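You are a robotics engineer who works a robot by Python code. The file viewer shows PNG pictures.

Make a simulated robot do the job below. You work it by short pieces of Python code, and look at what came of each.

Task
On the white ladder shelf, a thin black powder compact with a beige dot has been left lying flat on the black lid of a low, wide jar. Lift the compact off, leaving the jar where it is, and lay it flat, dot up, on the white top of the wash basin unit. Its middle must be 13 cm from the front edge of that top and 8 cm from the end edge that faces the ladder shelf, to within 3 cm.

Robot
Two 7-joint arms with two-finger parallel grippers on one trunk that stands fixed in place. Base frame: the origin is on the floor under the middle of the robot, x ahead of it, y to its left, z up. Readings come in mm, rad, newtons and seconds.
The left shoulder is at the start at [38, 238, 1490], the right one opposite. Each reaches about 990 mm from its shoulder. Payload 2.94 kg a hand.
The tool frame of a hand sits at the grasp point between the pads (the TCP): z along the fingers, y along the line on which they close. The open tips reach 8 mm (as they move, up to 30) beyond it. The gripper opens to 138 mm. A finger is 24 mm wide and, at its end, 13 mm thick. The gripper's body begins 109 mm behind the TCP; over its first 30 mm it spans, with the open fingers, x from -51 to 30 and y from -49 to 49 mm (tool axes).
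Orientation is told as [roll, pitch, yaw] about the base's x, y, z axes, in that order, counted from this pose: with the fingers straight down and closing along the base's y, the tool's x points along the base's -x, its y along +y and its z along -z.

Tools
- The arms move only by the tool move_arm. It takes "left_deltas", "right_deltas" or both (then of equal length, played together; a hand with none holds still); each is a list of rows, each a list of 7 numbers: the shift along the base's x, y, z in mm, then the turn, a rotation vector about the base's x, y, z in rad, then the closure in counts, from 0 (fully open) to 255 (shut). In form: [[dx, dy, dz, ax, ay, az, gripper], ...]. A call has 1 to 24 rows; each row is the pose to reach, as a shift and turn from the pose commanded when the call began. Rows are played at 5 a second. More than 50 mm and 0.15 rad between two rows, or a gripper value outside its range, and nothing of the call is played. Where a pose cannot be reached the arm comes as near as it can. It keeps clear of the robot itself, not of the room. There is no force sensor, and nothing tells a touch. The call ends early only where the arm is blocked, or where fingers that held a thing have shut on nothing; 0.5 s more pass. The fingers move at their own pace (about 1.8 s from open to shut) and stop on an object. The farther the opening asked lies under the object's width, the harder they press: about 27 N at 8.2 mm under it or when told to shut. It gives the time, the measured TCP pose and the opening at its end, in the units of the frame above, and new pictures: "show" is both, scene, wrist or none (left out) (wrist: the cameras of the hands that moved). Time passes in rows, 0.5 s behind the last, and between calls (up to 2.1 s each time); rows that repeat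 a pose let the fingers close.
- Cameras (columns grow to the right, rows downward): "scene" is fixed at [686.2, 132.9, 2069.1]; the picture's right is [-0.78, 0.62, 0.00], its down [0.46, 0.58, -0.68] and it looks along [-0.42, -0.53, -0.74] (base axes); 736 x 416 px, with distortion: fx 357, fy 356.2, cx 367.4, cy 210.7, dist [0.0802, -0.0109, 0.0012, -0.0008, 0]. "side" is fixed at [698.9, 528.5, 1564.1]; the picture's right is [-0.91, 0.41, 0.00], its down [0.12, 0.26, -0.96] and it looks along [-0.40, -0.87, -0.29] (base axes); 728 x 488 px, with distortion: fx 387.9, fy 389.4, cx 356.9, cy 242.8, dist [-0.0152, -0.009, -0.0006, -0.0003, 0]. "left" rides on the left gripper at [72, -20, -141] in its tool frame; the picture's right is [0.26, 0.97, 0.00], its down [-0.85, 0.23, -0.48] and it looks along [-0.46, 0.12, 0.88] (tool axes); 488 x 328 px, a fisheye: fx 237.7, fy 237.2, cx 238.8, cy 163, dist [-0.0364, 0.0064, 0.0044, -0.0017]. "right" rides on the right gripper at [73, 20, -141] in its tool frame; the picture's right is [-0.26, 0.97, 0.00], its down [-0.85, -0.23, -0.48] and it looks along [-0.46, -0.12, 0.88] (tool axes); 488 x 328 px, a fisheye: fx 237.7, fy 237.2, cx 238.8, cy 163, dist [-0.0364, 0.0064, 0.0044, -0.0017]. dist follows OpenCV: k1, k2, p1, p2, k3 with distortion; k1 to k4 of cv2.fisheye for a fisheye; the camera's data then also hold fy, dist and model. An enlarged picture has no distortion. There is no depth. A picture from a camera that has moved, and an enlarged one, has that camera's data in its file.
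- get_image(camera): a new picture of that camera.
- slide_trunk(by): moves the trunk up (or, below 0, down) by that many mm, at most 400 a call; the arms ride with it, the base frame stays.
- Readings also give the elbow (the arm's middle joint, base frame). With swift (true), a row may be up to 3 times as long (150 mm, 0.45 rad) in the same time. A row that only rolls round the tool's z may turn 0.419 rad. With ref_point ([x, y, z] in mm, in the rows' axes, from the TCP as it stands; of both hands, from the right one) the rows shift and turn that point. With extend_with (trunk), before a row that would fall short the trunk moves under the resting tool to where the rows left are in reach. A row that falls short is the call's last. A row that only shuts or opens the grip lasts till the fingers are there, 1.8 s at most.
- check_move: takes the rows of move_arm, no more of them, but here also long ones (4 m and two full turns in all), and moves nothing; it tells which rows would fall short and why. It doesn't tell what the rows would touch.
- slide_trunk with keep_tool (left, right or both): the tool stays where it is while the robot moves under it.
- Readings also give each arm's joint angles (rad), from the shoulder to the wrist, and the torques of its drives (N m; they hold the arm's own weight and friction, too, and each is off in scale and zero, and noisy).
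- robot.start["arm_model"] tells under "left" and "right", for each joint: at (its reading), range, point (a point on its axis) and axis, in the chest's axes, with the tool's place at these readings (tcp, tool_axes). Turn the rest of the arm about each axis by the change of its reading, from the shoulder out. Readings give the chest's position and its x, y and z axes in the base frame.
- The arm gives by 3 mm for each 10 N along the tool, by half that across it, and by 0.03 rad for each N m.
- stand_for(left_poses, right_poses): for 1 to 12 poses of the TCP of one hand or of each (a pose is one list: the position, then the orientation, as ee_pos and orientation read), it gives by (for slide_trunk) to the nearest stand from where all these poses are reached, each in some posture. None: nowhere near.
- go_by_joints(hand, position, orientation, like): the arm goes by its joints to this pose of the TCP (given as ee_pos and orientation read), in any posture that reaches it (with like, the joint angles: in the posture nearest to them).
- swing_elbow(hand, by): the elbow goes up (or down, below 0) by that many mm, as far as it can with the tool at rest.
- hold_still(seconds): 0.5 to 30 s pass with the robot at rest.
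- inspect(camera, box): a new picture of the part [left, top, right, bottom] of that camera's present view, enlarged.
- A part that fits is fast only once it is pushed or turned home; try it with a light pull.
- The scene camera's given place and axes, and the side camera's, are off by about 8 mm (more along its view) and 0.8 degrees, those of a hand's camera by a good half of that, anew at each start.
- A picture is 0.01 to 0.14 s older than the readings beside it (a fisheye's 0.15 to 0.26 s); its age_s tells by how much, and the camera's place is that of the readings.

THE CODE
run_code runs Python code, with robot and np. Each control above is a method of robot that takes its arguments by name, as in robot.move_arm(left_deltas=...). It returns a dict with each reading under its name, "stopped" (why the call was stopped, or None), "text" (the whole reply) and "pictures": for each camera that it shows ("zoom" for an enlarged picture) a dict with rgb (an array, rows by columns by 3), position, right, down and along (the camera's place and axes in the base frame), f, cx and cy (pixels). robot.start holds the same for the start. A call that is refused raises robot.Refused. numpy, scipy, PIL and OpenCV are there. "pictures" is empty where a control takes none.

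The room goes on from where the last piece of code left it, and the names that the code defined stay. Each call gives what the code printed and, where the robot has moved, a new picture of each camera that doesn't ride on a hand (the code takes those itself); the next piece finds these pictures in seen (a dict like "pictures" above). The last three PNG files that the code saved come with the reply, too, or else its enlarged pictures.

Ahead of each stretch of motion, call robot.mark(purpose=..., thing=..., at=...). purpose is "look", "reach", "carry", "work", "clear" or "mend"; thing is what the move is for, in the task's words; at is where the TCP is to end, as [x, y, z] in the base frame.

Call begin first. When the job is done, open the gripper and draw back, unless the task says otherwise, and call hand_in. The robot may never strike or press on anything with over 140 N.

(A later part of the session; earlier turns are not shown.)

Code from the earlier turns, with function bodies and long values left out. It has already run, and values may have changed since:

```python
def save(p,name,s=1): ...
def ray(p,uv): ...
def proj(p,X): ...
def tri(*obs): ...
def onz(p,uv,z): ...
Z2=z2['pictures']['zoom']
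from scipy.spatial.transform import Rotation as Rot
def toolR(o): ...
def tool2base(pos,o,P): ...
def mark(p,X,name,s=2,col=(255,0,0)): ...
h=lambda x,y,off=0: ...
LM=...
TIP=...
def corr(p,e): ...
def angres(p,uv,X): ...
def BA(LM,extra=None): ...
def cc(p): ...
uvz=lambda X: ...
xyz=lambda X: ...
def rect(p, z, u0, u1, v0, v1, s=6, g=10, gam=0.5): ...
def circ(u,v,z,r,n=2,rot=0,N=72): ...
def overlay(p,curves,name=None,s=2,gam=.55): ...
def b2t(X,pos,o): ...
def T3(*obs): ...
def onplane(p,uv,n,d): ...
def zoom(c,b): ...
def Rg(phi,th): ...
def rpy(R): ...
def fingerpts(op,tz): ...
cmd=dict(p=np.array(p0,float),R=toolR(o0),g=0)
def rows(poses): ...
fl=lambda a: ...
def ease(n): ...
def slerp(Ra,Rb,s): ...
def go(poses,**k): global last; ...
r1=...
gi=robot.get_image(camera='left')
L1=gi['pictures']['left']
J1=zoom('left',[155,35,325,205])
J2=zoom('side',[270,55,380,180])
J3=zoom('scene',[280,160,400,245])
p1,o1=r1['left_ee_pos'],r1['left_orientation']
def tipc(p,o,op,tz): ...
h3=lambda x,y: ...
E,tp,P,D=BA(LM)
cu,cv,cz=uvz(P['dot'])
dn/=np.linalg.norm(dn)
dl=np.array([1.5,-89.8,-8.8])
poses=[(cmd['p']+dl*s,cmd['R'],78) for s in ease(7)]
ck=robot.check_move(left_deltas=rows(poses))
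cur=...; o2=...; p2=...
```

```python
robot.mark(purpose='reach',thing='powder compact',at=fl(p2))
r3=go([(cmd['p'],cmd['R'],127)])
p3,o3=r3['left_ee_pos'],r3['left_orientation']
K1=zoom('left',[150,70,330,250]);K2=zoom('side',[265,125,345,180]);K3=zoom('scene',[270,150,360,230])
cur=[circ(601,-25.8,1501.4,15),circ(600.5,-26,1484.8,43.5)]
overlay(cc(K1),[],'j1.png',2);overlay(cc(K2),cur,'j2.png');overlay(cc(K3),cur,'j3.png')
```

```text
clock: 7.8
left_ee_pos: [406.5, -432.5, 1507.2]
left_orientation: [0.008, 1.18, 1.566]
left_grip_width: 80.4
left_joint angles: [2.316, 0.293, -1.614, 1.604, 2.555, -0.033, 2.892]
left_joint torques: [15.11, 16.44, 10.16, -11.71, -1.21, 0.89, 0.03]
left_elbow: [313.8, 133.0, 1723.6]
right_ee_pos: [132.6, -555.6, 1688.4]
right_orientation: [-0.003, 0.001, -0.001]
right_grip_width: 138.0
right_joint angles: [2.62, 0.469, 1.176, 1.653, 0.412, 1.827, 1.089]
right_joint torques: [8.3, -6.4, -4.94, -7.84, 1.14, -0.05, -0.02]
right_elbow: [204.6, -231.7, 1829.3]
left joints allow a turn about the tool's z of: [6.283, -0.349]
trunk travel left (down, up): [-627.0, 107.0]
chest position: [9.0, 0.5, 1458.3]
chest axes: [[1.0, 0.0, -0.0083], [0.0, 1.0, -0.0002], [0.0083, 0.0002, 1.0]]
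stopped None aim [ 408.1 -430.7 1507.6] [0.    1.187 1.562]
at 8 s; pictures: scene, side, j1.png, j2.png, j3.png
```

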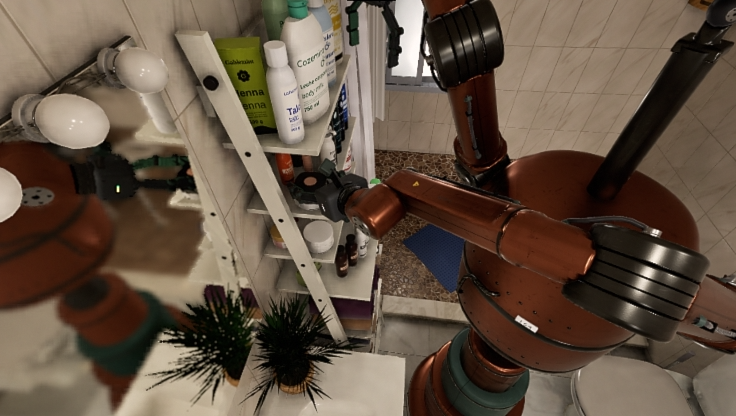

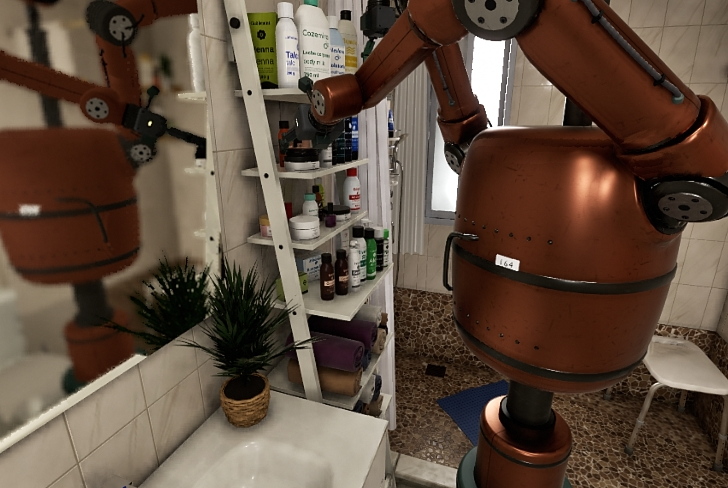

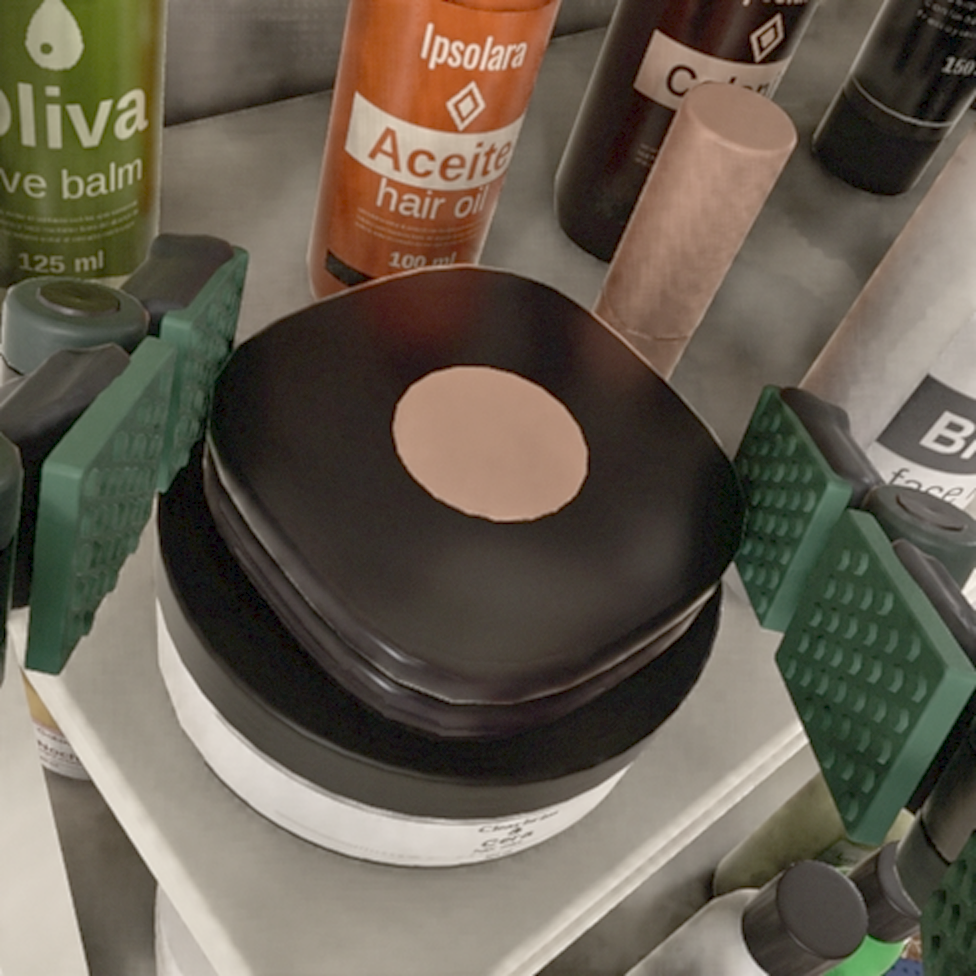

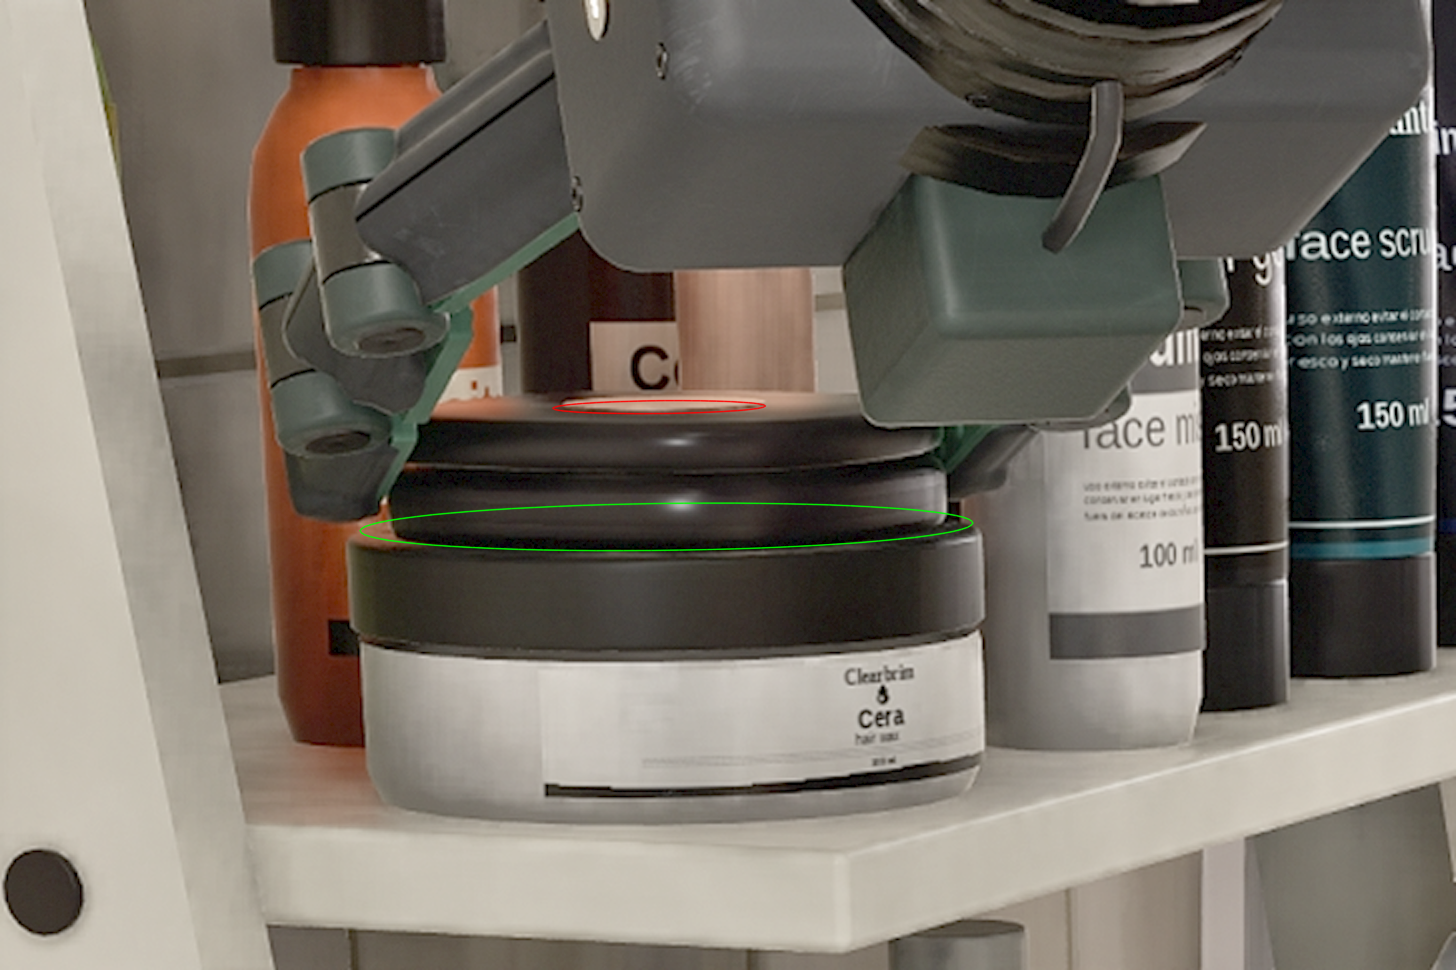

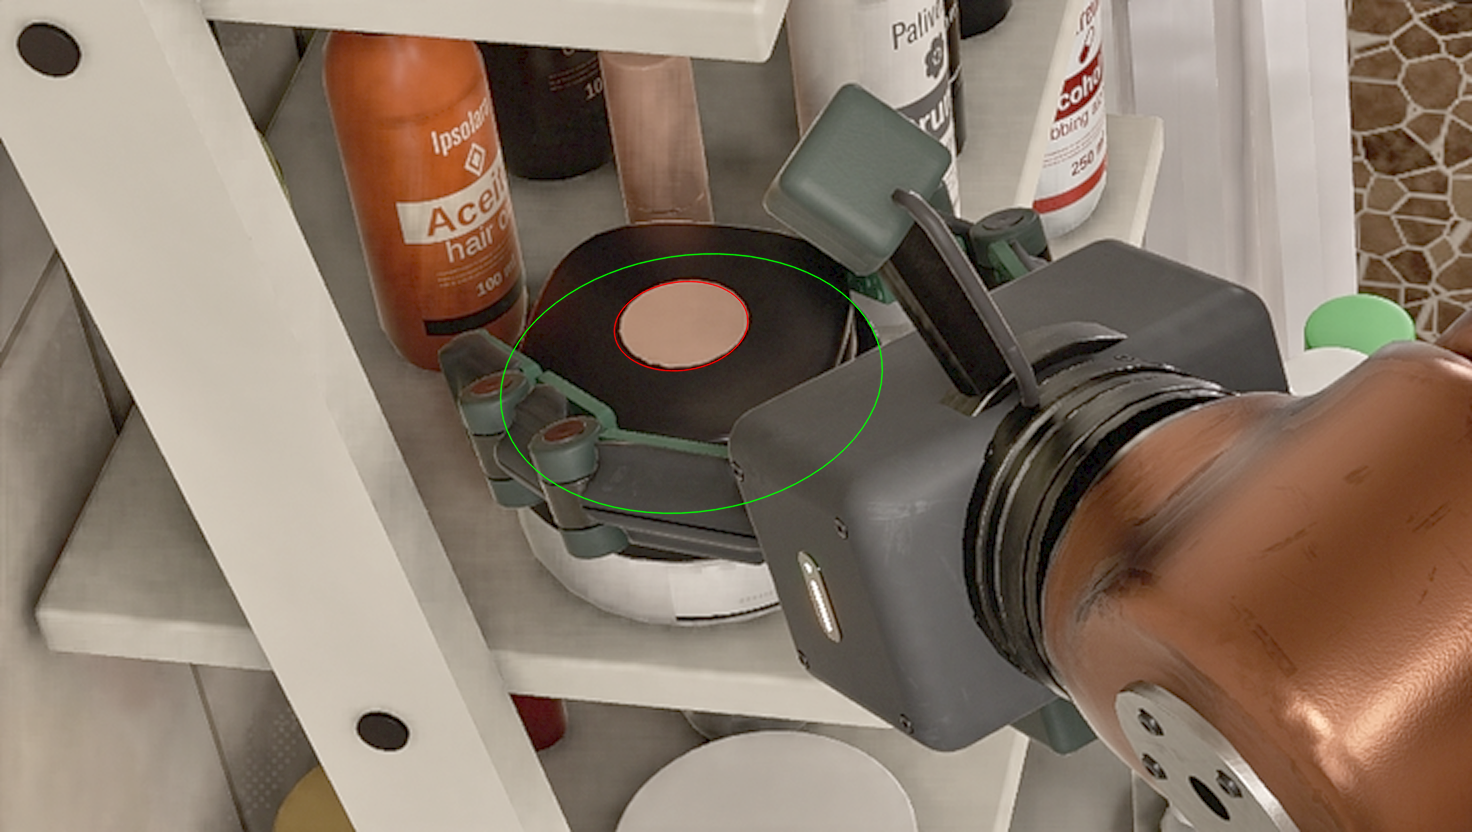

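```python
from scipy.interpolate import PchipInterpolator
def curve(pts,ss):
    pts=np.array(pts,float);t=np.r_[0,np.cumsum(np.linalg.norm(np.diff(pts,axis=0),axis=1))]
    f=PchipInterpolator(t,pts);Q=f(np.linspace(0,t[-1],1000));L=np.r_[0,np.cumsum(np.linalg.norm(np.diff(Q,axis=0),axis=1))]
    return [np.array([np.interp(s*L[-1],L,Q[:,k]) for k in range(3)]) for s in ss]
g0=cmd['p'].copy();Rc=cmd['R']
off=g0-np.array([406.0,-443.2,1484.7])   # commanded TCP from the compact's bottom middle
Tg=xyz([452.5,177.5,851]);pl=Tg+off;print(pl)
out=[g0+np.array(a,float) for a in [(0,0,4),(0,2,10),(0,9,15),(-1,25,17),(-2,50,17),(-3,82,16),(-4,115,13),(-5,140,8)]]
down=curve([out[-1],(398,-200,1440),(395,-100,1200),(405,-85,1020),(425,-120,925),pl+[-2,8,18]],ease(22))
print(max(np.linalg.norm(np.diff([out[-1]]+down,axis=0),axis=1)))
ck=robot.check_move(left_deltas=rows([(p,Rc,127) for p in out+down[1::2]+[pl]]));print(ck['text'])
if 'every row is in reach' in ck['text']:
    robot.mark(purpose='carry',thing='powder compact',at=fl(pl))
    r4=go([(p,Rc,127) for p in out])
    N1=zoom('left',[150,70,330,250]);N2=zoom('side',[265,110,375,185]);N3=zoom('scene',[270,150,400,260])
```

```text
[ 447.6019 -181.9542  873.866 ]
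41.66140170085806
every row is in reach
clock: 9.9
left_ee_pos: [401.3, -292.7, 1514.8]
left_orientation: [0.006, 1.18, 1.565]
left_grip_width: 80.4
left_joint angles: [2.288, 0.656, -1.641, 1.995, 2.576, 0.002, 2.819]
left_joint torques: [15.12, 10.01, 10.55, -12.15, -1.12, 0.89, 0.07]
left_elbow: [309.3, 263.5, 1746.8]
right_ee_pos: [130.7, -554.5, 1688.4]
right_orientation: [-0.003, 0.001, -0.001]
right_grip_width: 138.0
right_joint angles: [2.62, 0.469, 1.176, 1.653, 0.412, 1.827, 1.089]
right_joint torques: [7.95, -7.04, -5.22, -7.51, 1.19, -0.12, -0.06]
right_elbow: [204.6, -231.7, 1829.3]
left joints allow a turn about the tool's z of: [6.283, -0.349]
trunk travel left (down, up): [-627.0, 107.0]
chest position: [8.9, 1.0, 1458.2]
chest axes: [[1.0, -0.0001, -0.0082], [0.0001, 1.0, -0.0005], [0.0082, 0.0005, 1.0]]
stopped None aim [ 403.1 -290.7 1515.6] [0.    1.187 1.562]
at 10 s; pictures: scene, side, 051_zoom.png, 052_zoom.png, 053_zoom.png
```

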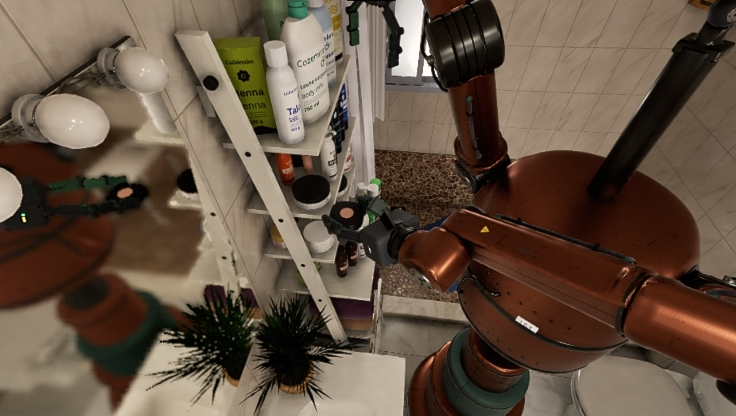

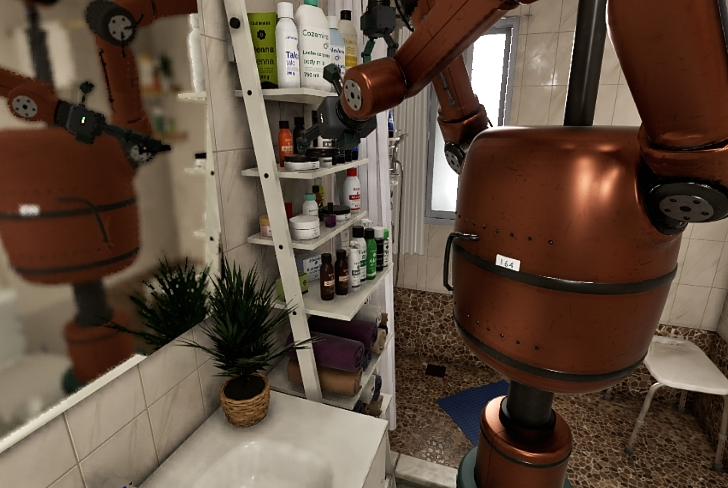

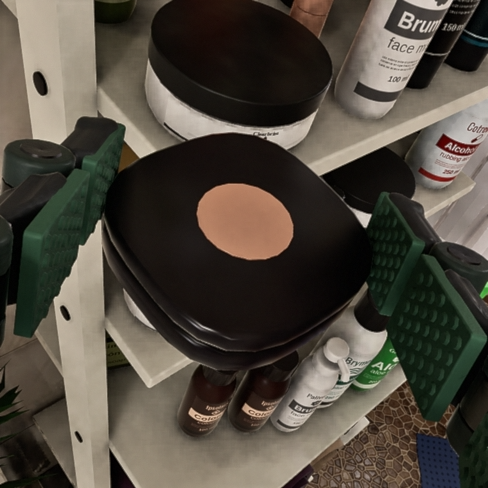

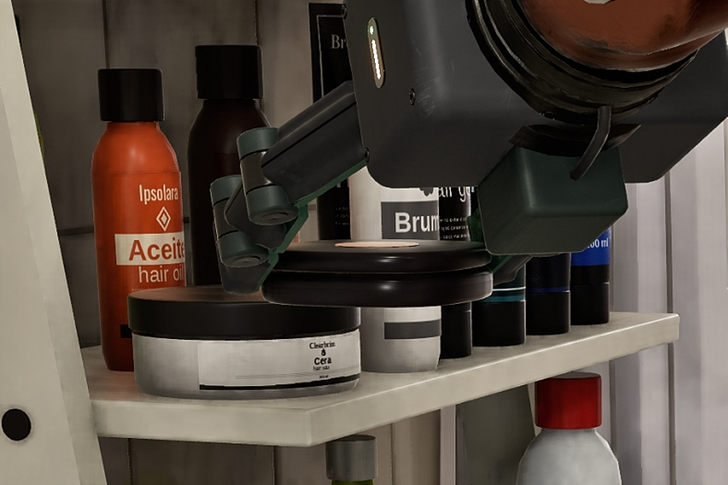

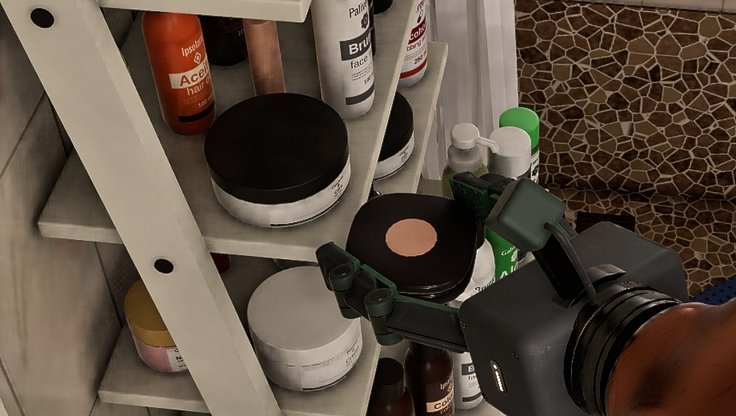

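```python
down=curve([cmd['p'],(398,-200,1440),(395,-100,1200),(405,-85,1020),(425,-120,930),pl+[-2,8,20]],ease(24))
poses=[(p,Rc,127) for p in down]
ck=robot.check_move(left_deltas=rows(poses));print(ck['text'])
if 'every row is in reach' in ck['text']:
    robot.mark(purpose='carry',thing='powder compact',at=fl(pl))
    r5=go(poses,show='wrist')
    p5,o5=r5['left_ee_pos'],r5['left_orientation']
    Q1=zoom('left',[110,10,420,260]);Q2=zoom('side',[265,360,405,460]);Q3=zoom('scene',[310,335,420,405])
    cur=[circ(452.5,177.5,851,30),xyz([[600,97,851],[322.4,97,851],[322.4,300,851]])]
    overlay(cc(Q1),cur,'j1.png',2);overlay(cc(Q2),cur,'j2.png');overlay(cc(Q3),cur,'j3.png')
```

```text
every row is in reach
clock: 15.2
left_ee_pos: [442.7, -175.7, 893.2]
left_orientation: [0.003, 1.182, 1.563]
left_grip_width: 80.4
left_joint angles: [1.229, 0.168, -2.361, 1.339, 1.534, 0.693, 2.981]
left_joint torques: [18.76, 3.14, 6.98, 0.32, -0.79, 1.12, -0.02]
left_elbow: [378.7, 217.4, 1312.3]
right_ee_pos: [132.9, -555.7, 1688.8]
right_orientation: [-0.001, 0.001, -0.001]
right_grip_width: 138.0
right_joint angles: [2.62, 0.469, 1.176, 1.651, 0.41, 1.827, 1.089]
right_joint torques: [9.11, -6.34, -5.37, -8.18, 0.99, 0.0, 0.01]
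right_elbow: [203.1, -229.4, 1831.0]
left joints allow a turn about the tool's z of: [6.283, 0.0]
trunk travel left (down, up): [-627.0, 107.0]
chest position: [9.7, -0.1, 1456.1]
chest axes: [[1.0, 0.0001, -0.0085], [-0.0001, 1.0, 0.0003], [0.0085, -0.0003, 1.0]]
stopped None aim [ 445.6 -174.   893.9] [0.    1.187 1.562]
at 15 s; pictures: scene, side, j1.png, j2.png, j3.png
```

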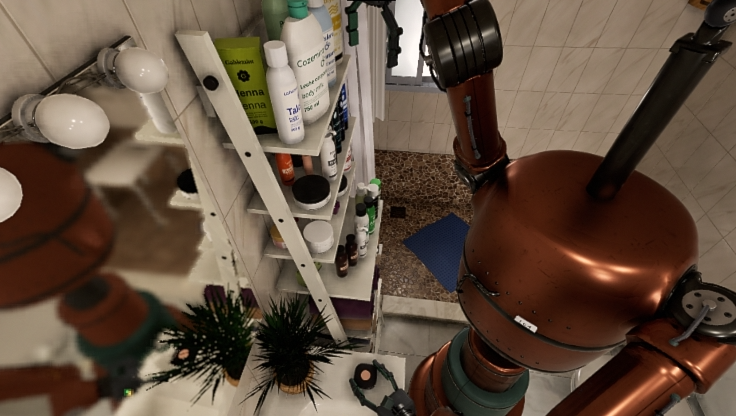

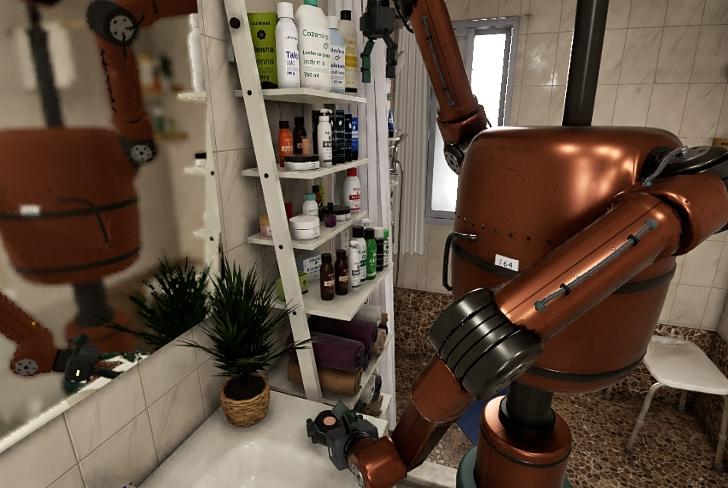

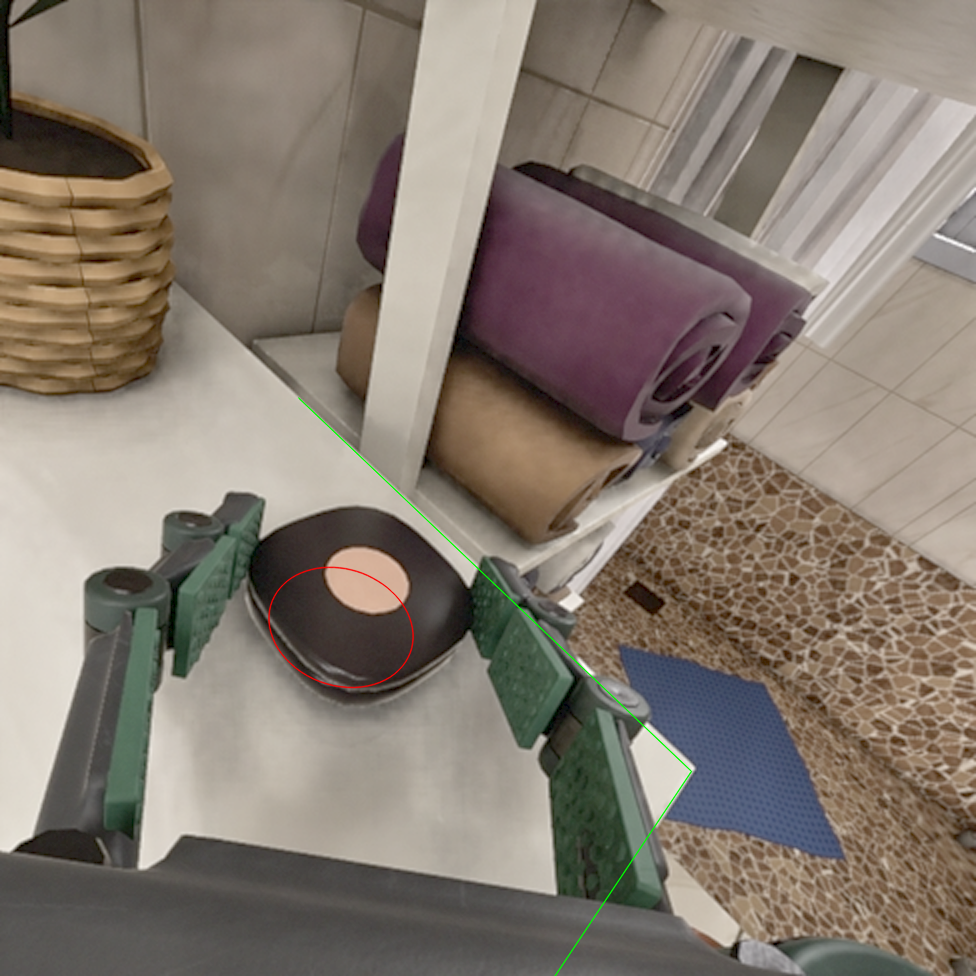

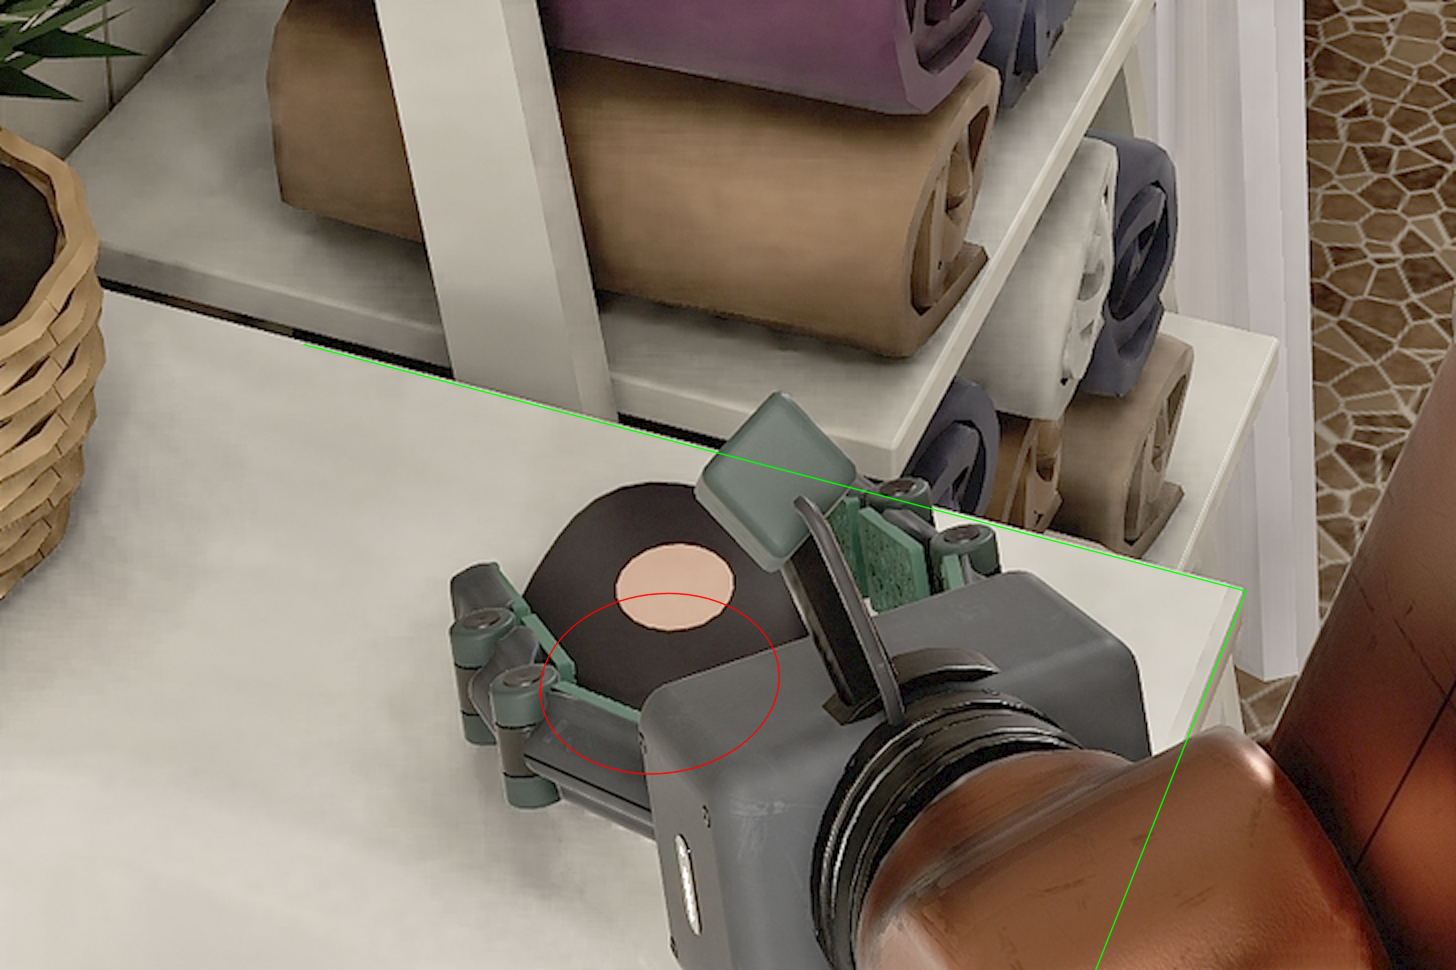

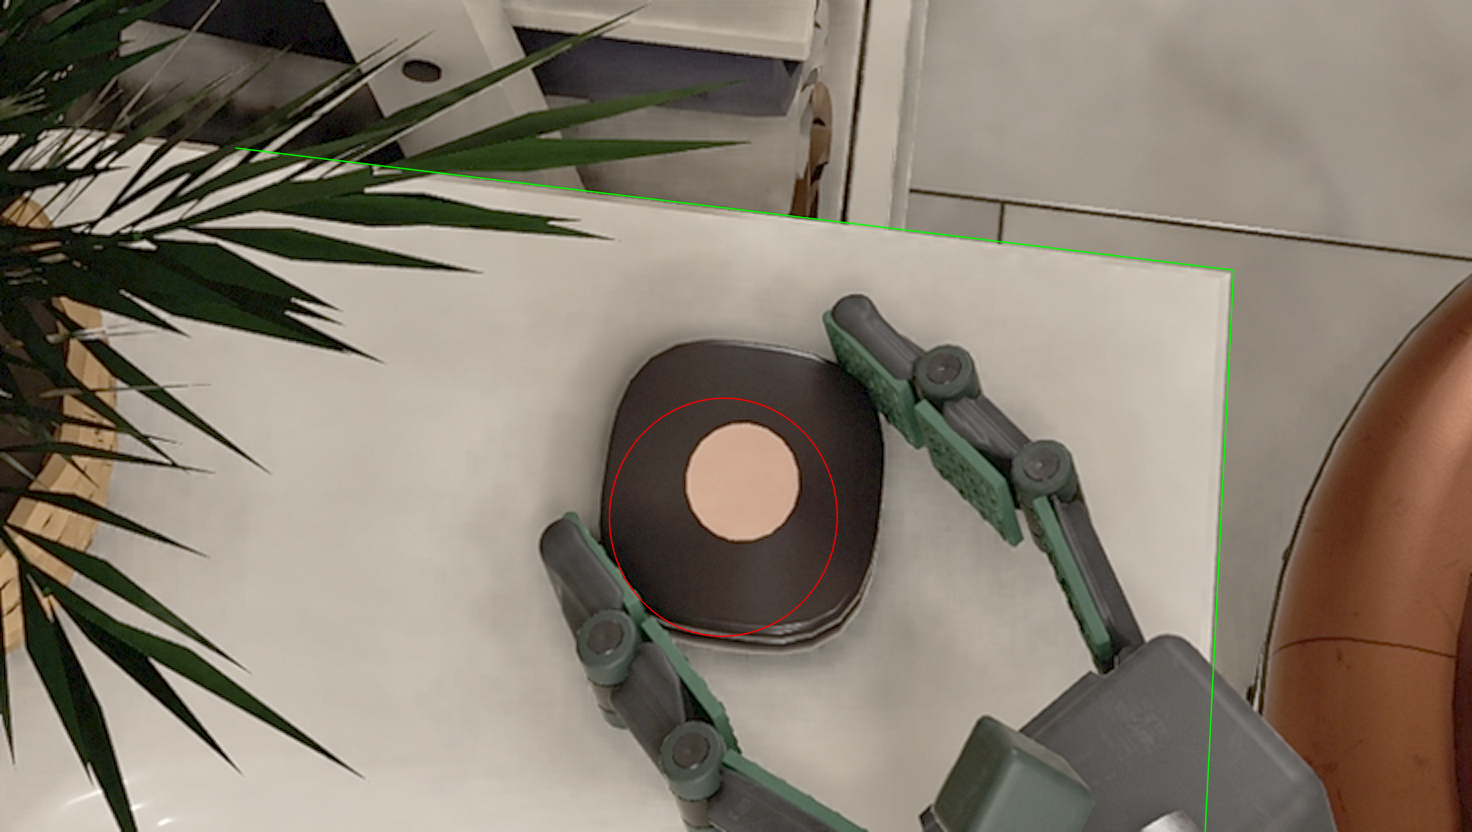

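```python
LM['basin']+= [(Q1,h(696,768)),(Q2,h(1244,590)),(Q3,h(1233,270))]
LM['dot5']=[(Q1,h(367,579)),(Q2,h(675,586)),(Q3,h(742,482))]
LM['cam5']=[(Q2,h(779,393)),(Q3,h(985,718))]
LM['mat'].append((Q1,h(619,646)))
E,tp,P,D=BA(LM)
for n in('dot','basin','dot5','mat'): print(n,P[n].round(1),uvz(P[n]),D[n])
print('dot in tool',b2t(P['dot5'],p5,o5),b2t(P['dot'],p2,o2))
for z in(848,850,852,854):
    print(z,[uvz(onz(cc(p),uv,z))[:2].tolist() for p,uv in[(Q1,h(175,282)),(Q1,h(330,427)),(Q1,h(696,768)),(Q1,h(668,809)),(Q2,h(105,288)),(Q2,h(660,435)),(Q3,h(600,196)),(Q3,h(1233,270)),(Q3,h(1212,660))]])
poses=[(cmd['p']+np.array(a),Rc,127) for a in[(1,-3,-6),(1.5,-6,-12),(2,-7,-17),(2,-7,-20),(2,-7,-21)]]
print(robot.check_move(left_deltas=rows(poses+[(poses[-1][0]+np.array(a),Rc,50) for a in[(0,15,10),(-5,60,40),(-30,110,90)]]))['text'])
```

```text
dot [ 406.9 -442.6 1501.8] [ 600.6  -25.3 1501.8] [0.5, 0.7, 1.4, 0.9]
basin [ 299.  -158.3  855.9] [323.3  99.5 855.9] [0.3, 0.5, 2.0, 1.2, 0.3, 0.7, 0.7]
dot5 [ 443.5 -188.6  885.2] [447.  180.3 885.2] [0.2, 0.8, 0.3]
mat [-504.6 -991.5   11.8] [  344.3 -1057.9    11.8] [0.5, 0.3, 0.5]
dot in tool [-2.6 -1.  15. ] [-1.5 -0.3 11.5]
848 [[760.6, 95.2], [571.5, 93.2], [320.3, 90.1], [320.5, 118.3], [670.3, 89.9], [492.4, 90.8], [497.4, 96.5], [322.4, 95.5], [322.7, 196.4]]
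850 [[755.8, 97.4], [569.2, 95.5], [321.1, 92.4], [321.3, 120.3], [668.8, 92.1], [491.4, 93.0], [497.3, 97.4], [322.6, 96.3], [322.8, 196.9]]
852 [[750.9, 99.7], [566.7, 97.9], [321.8, 94.8], [322.0, 122.3], [667.3, 94.3], [490.3, 95.2], [497.1, 98.1], [322.7, 97.1], [322.9, 197.6]]
854 [[746.2, 102.0], [564.3, 100.1], [322.6, 97.2], [322.8, 124.4], [665.7, 96.4], [489.2, 97.4], [496.9, 98.9], [322.7, 97.9], [323.0, 198.3]]
left hand would fall short: row 1, 2, 3, 4, 5 (row 1: joint 7 at its end (1 is at the shoulder); short by 5.0 mm and 0.0 rad; another posture of the arm reaches the last pose; with extend_with the robot looks for a place from which the rows are in reach)
at 15 s; pictures: scene, side
```

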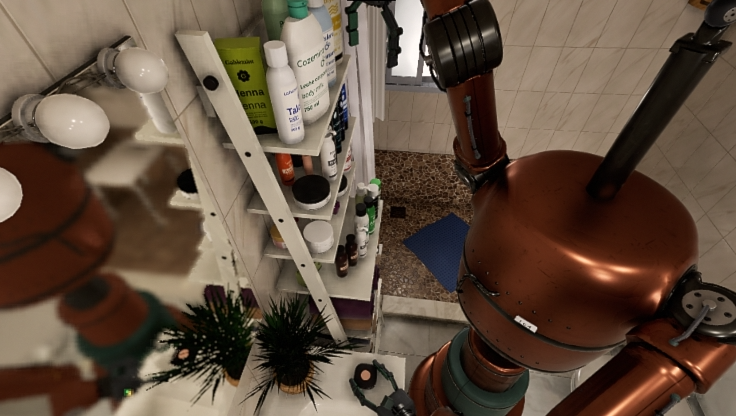

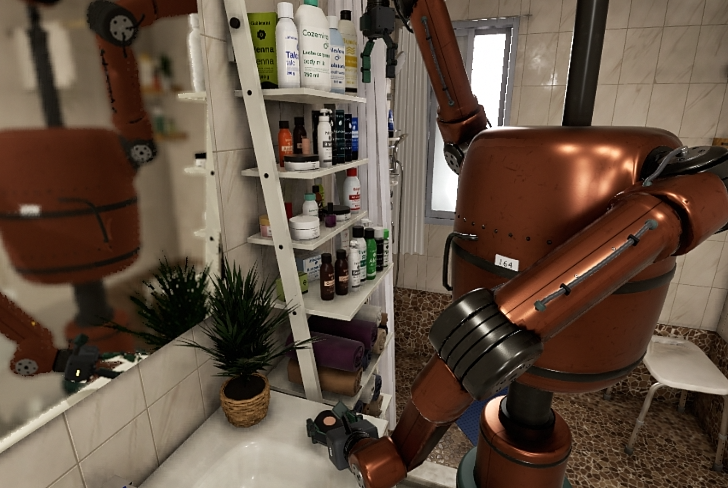

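```python
def zat(c,X,w):
    p=robot.get_image(camera=c)['pictures'][c];p['cam']=c;q=proj(cc(p),X)[0]
    H,Wd=p['rgb'].shape[:2];hh=w*H/Wd if c in('scene','side') else w
    return zoom(c,[q[0]-w/2,q[1]-hh/2,q[0]+w/2,q[1]+hh/2])
print('side-scene dot',T3((Q2,h(675,586)),(Q3,h(742,482))),'corner',T3((Q2,h(1244,590)),(Q3,h(1233,270))))
Xc=xyz([323,98,853])
W1=zat('left',Xc,40);W2=zat('side',Xc,50);W3=zat('scene',Xc,50)
cur=[xyz([[400,98,853],[323,98,853],[323,200,853]])[::2]*0]
overlay(cc(W1),[],'j1.png',2,1.5);overlay(cc(W2),[],'j2.png',2,1.5);overlay(cc(W3),[],'j3.png',2,1.5)
for yaw in(-.15,-.08,.08,.15):
    ss=[.3,.6,.85,1]
    poses=[(cmd['p']+np.array([2,-6,-21])*s,Rot.from_rotvec([0,0,yaw*s]).as_matrix()@Rc,127) for s in ss]
    print(yaw,robot.check_move(left_deltas=rows(poses))['text'])
```

```text
side-scene dot (array([ 443.4, -188.6,  886.1]), [0.0, 0.0]) corner (array([ 297.9, -159.1,  854. ]), [0.4, 0.4])
-0.15 left hand would fall short: row 1, 2, 3, 4 (row 1: joint 7 at its end (1 is at the shoulder); short by 7.0 mm and 0.052 rad; another posture of the arm reaches the last pose; with extend_with the robot looks for a place from which the rows are in reach)
-0.08 left hand would fall short: row 1, 2, 3, 4 (row 1: joint 7 at its end (1 is at the shoulder); short by 6.0 mm and 0.017 rad; another posture of the arm reaches the last pose; with extend_with the robot looks for a place from which the rows are in reach)
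0.08 every row is in reach
0.15 every row is in reach
at 15 s; pictures: scene, side, j1.png, j2.png, j3.png
```

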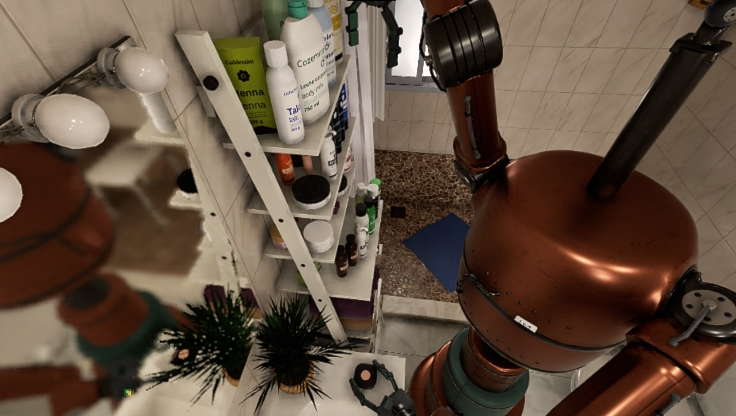

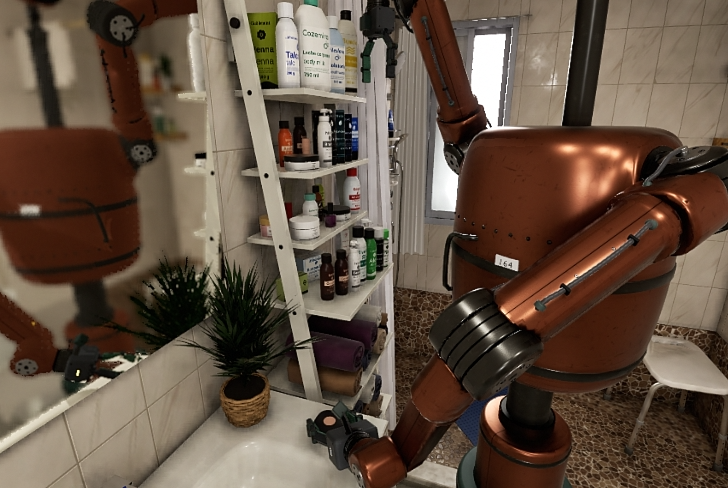

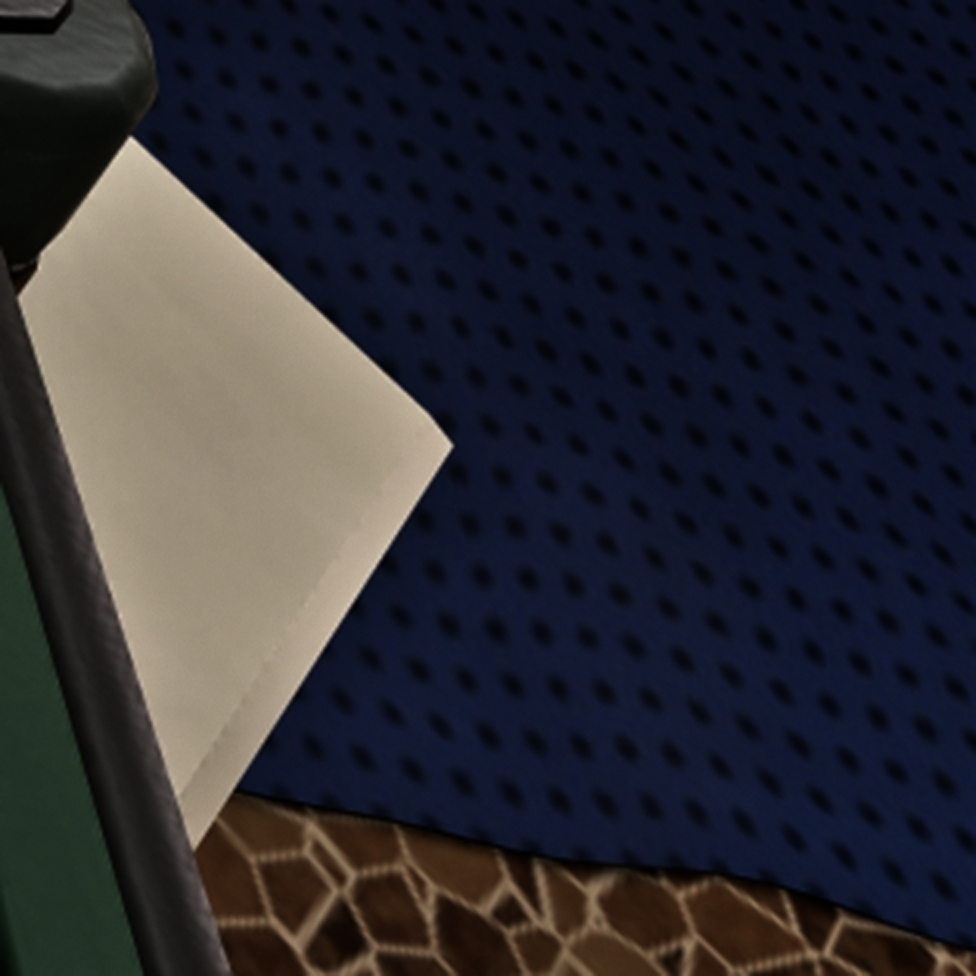

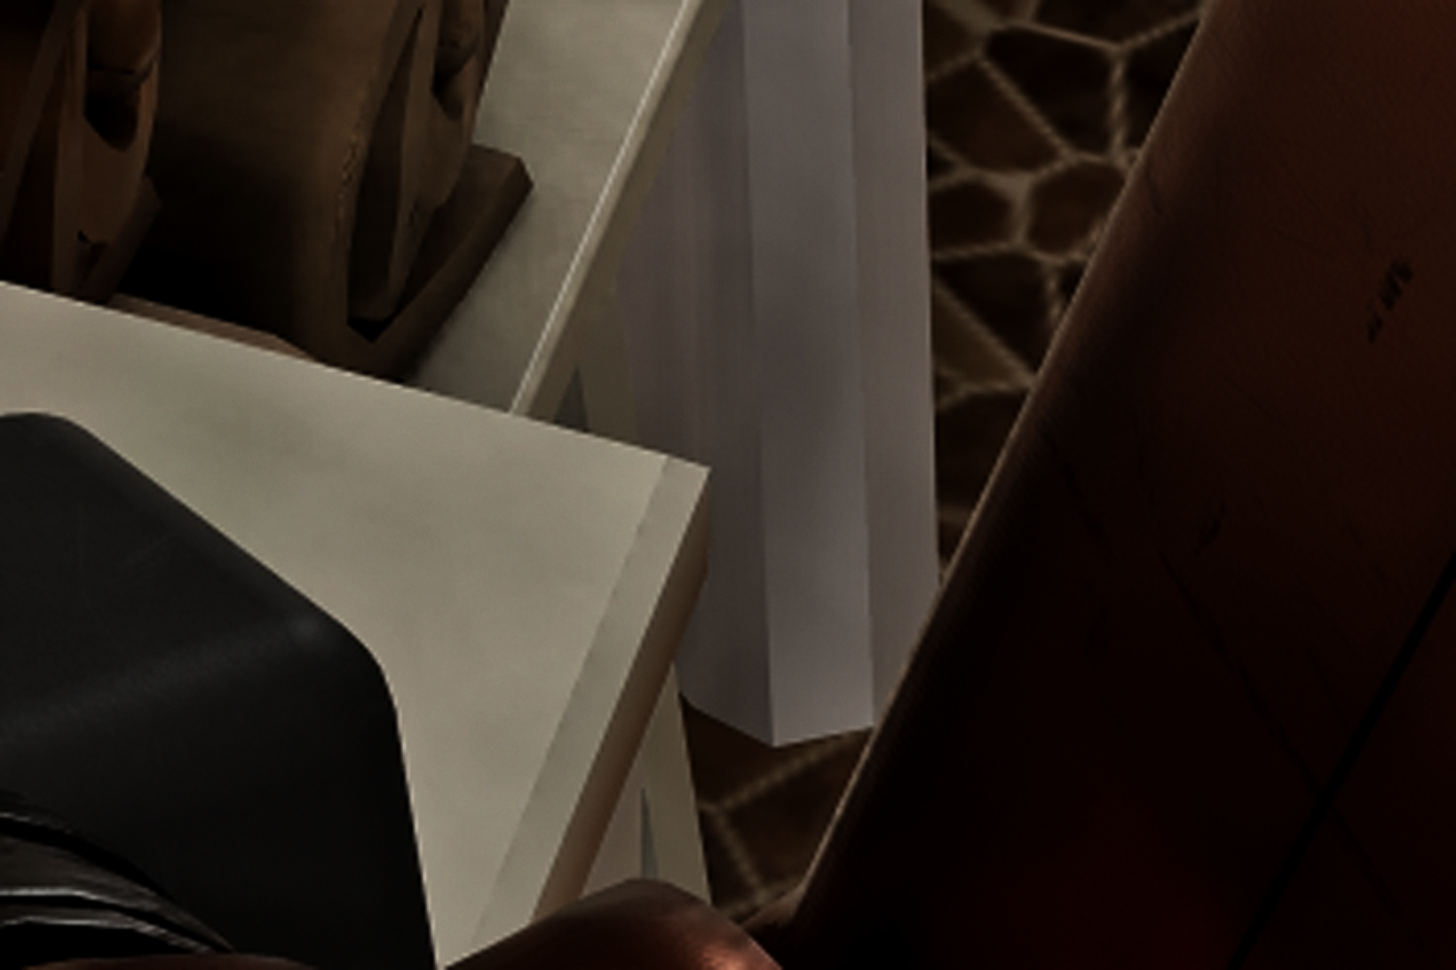

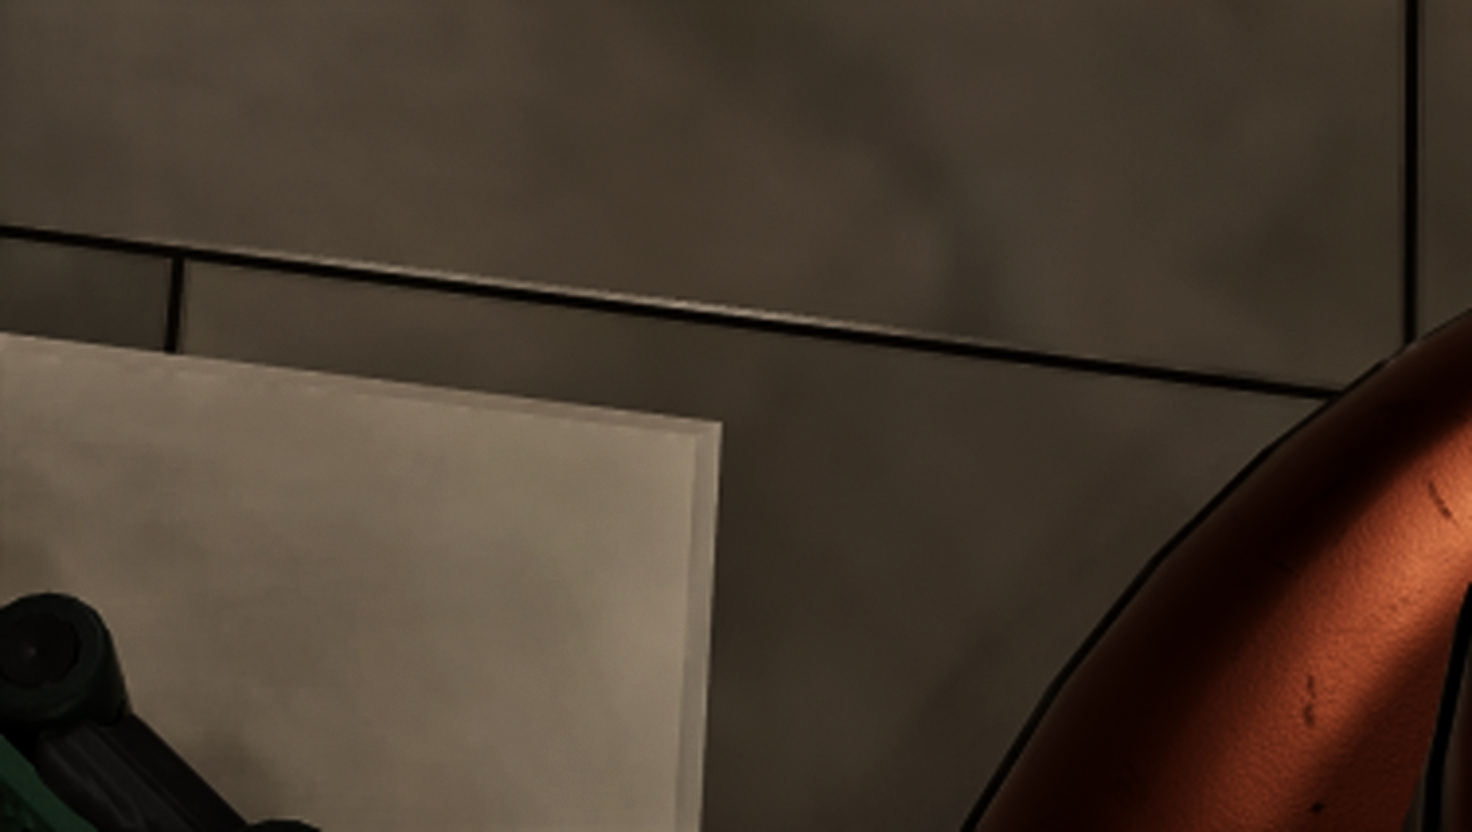

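```python
inn=[(W1,h(428,411)),(W2,h(668,455)),(W3,h(694,434))];outr=[(W1,h(454,445)),(W2,h(710,467)),(W3,h(722,422))]
for n,ob in(('inner',inn),('outer',outr),('dot',LM['dot5'])):
    print(n,[uvz(T3(*[ob[i] for i in I])[0]).tolist() for I in((0,1,2),(1,2),(0,2),(0,1))])
# thickness from the side picture with the compact in the air
Xd=T3((N2,(377,244)),(N1,(245,221)),(N3,(411,237)))[0];dn=Xd-cc(N2)['position'];dn[2]=0;dn/=np.linalg.norm(dn)
print(Xd,onplane(N2,(380,307),dn,dn@Xd-35))
```

```text
inner [[326.5, 102.0, 858.0], [326.5, 101.8, 857.6], [326.7, 102.4, 858.5], [326.3, 101.9, 857.9]]
outer [[323.4, 99.3, 855.2], [323.4, 99.1, 855.1], [323.5, 99.3, 855.4], [323.3, 99.1, 855.2]]
dot [[447.0, 180.1, 885.6], [446.9, 180.2, 886.1], [447.0, 179.9, 884.8], [445.5, 182.7, 888.4]]
[ 401.9 -301.  1510. ] [ 413.1587 -267.8553 1491.9136]
at 15 s; pictures: none, as the robot has not moved
```

```python
poses=[(cmd['p']+np.array([2.7*a,-5.2*a,-11*b]),Rot.from_rotvec([0,0,.1*a]).as_matrix()@Rc,127) for a,b in[(.4,.25),(.8,.55),(1,.82),(1,1)]]
ck=robot.check_move(left_deltas=rows(poses));print(ck['text'])
if 'every row is in reach' in ck['text']:
    robot.mark(purpose='carry',thing='powder compact',at=fl(poses[-1][0]))
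    r6=go(poses)
    p6,o6=r6['left_ee_pos'],r6['left_orientation']
    X1=zoom('left',[150,70,330,250]);X2=zoom('side',[295,390,385,460]);X3=zoom('scene',[310,335,420,405])
```

```text
every row is in reach
clock: 16.5
left_ee_pos: [447.2, -181.4, 884.1]
left_orientation: [-0.001, 1.189, 1.657]
left_grip_width: 80.4
left_joint angles: [1.11, 0.23, -2.171, 1.353, 1.566, 0.552, 2.827]
left_joint torques: [16.58, 0.93, 7.81, 1.65, -0.77, 0.39, 0.13]
left_elbow: [366.0, 250.9, 1277.6]
right_ee_pos: [130.4, -554.5, 1689.1]
right_orientation: [-0.003, 0.001, -0.001]
right_grip_width: 138.0
right_joint angles: [2.62, 0.469, 1.176, 1.651, 0.412, 1.827, 1.089]
right_joint torques: [7.91, -6.6, -4.91, -7.7, 1.14, -0.14, -0.02]
right_elbow: [204.1, -228.9, 1832.5]
left joints allow a turn about the tool's z of: [6.283, 0.0]
trunk travel left (down, up): [-627.0, 107.0]
chest position: [9.2, 1.9, 1459.2]
chest axes: [[1.0, 0.0, -0.008], [0.0, 1.0, -0.0008], [0.008, 0.0008, 1.0]]
stopped None aim [ 448.3 -179.2  882.9] [0.    1.187 1.662]
at 16 s; pictures: scene, side, 076_zoom.png, 077_zoom.png, 078_zoom.png
```

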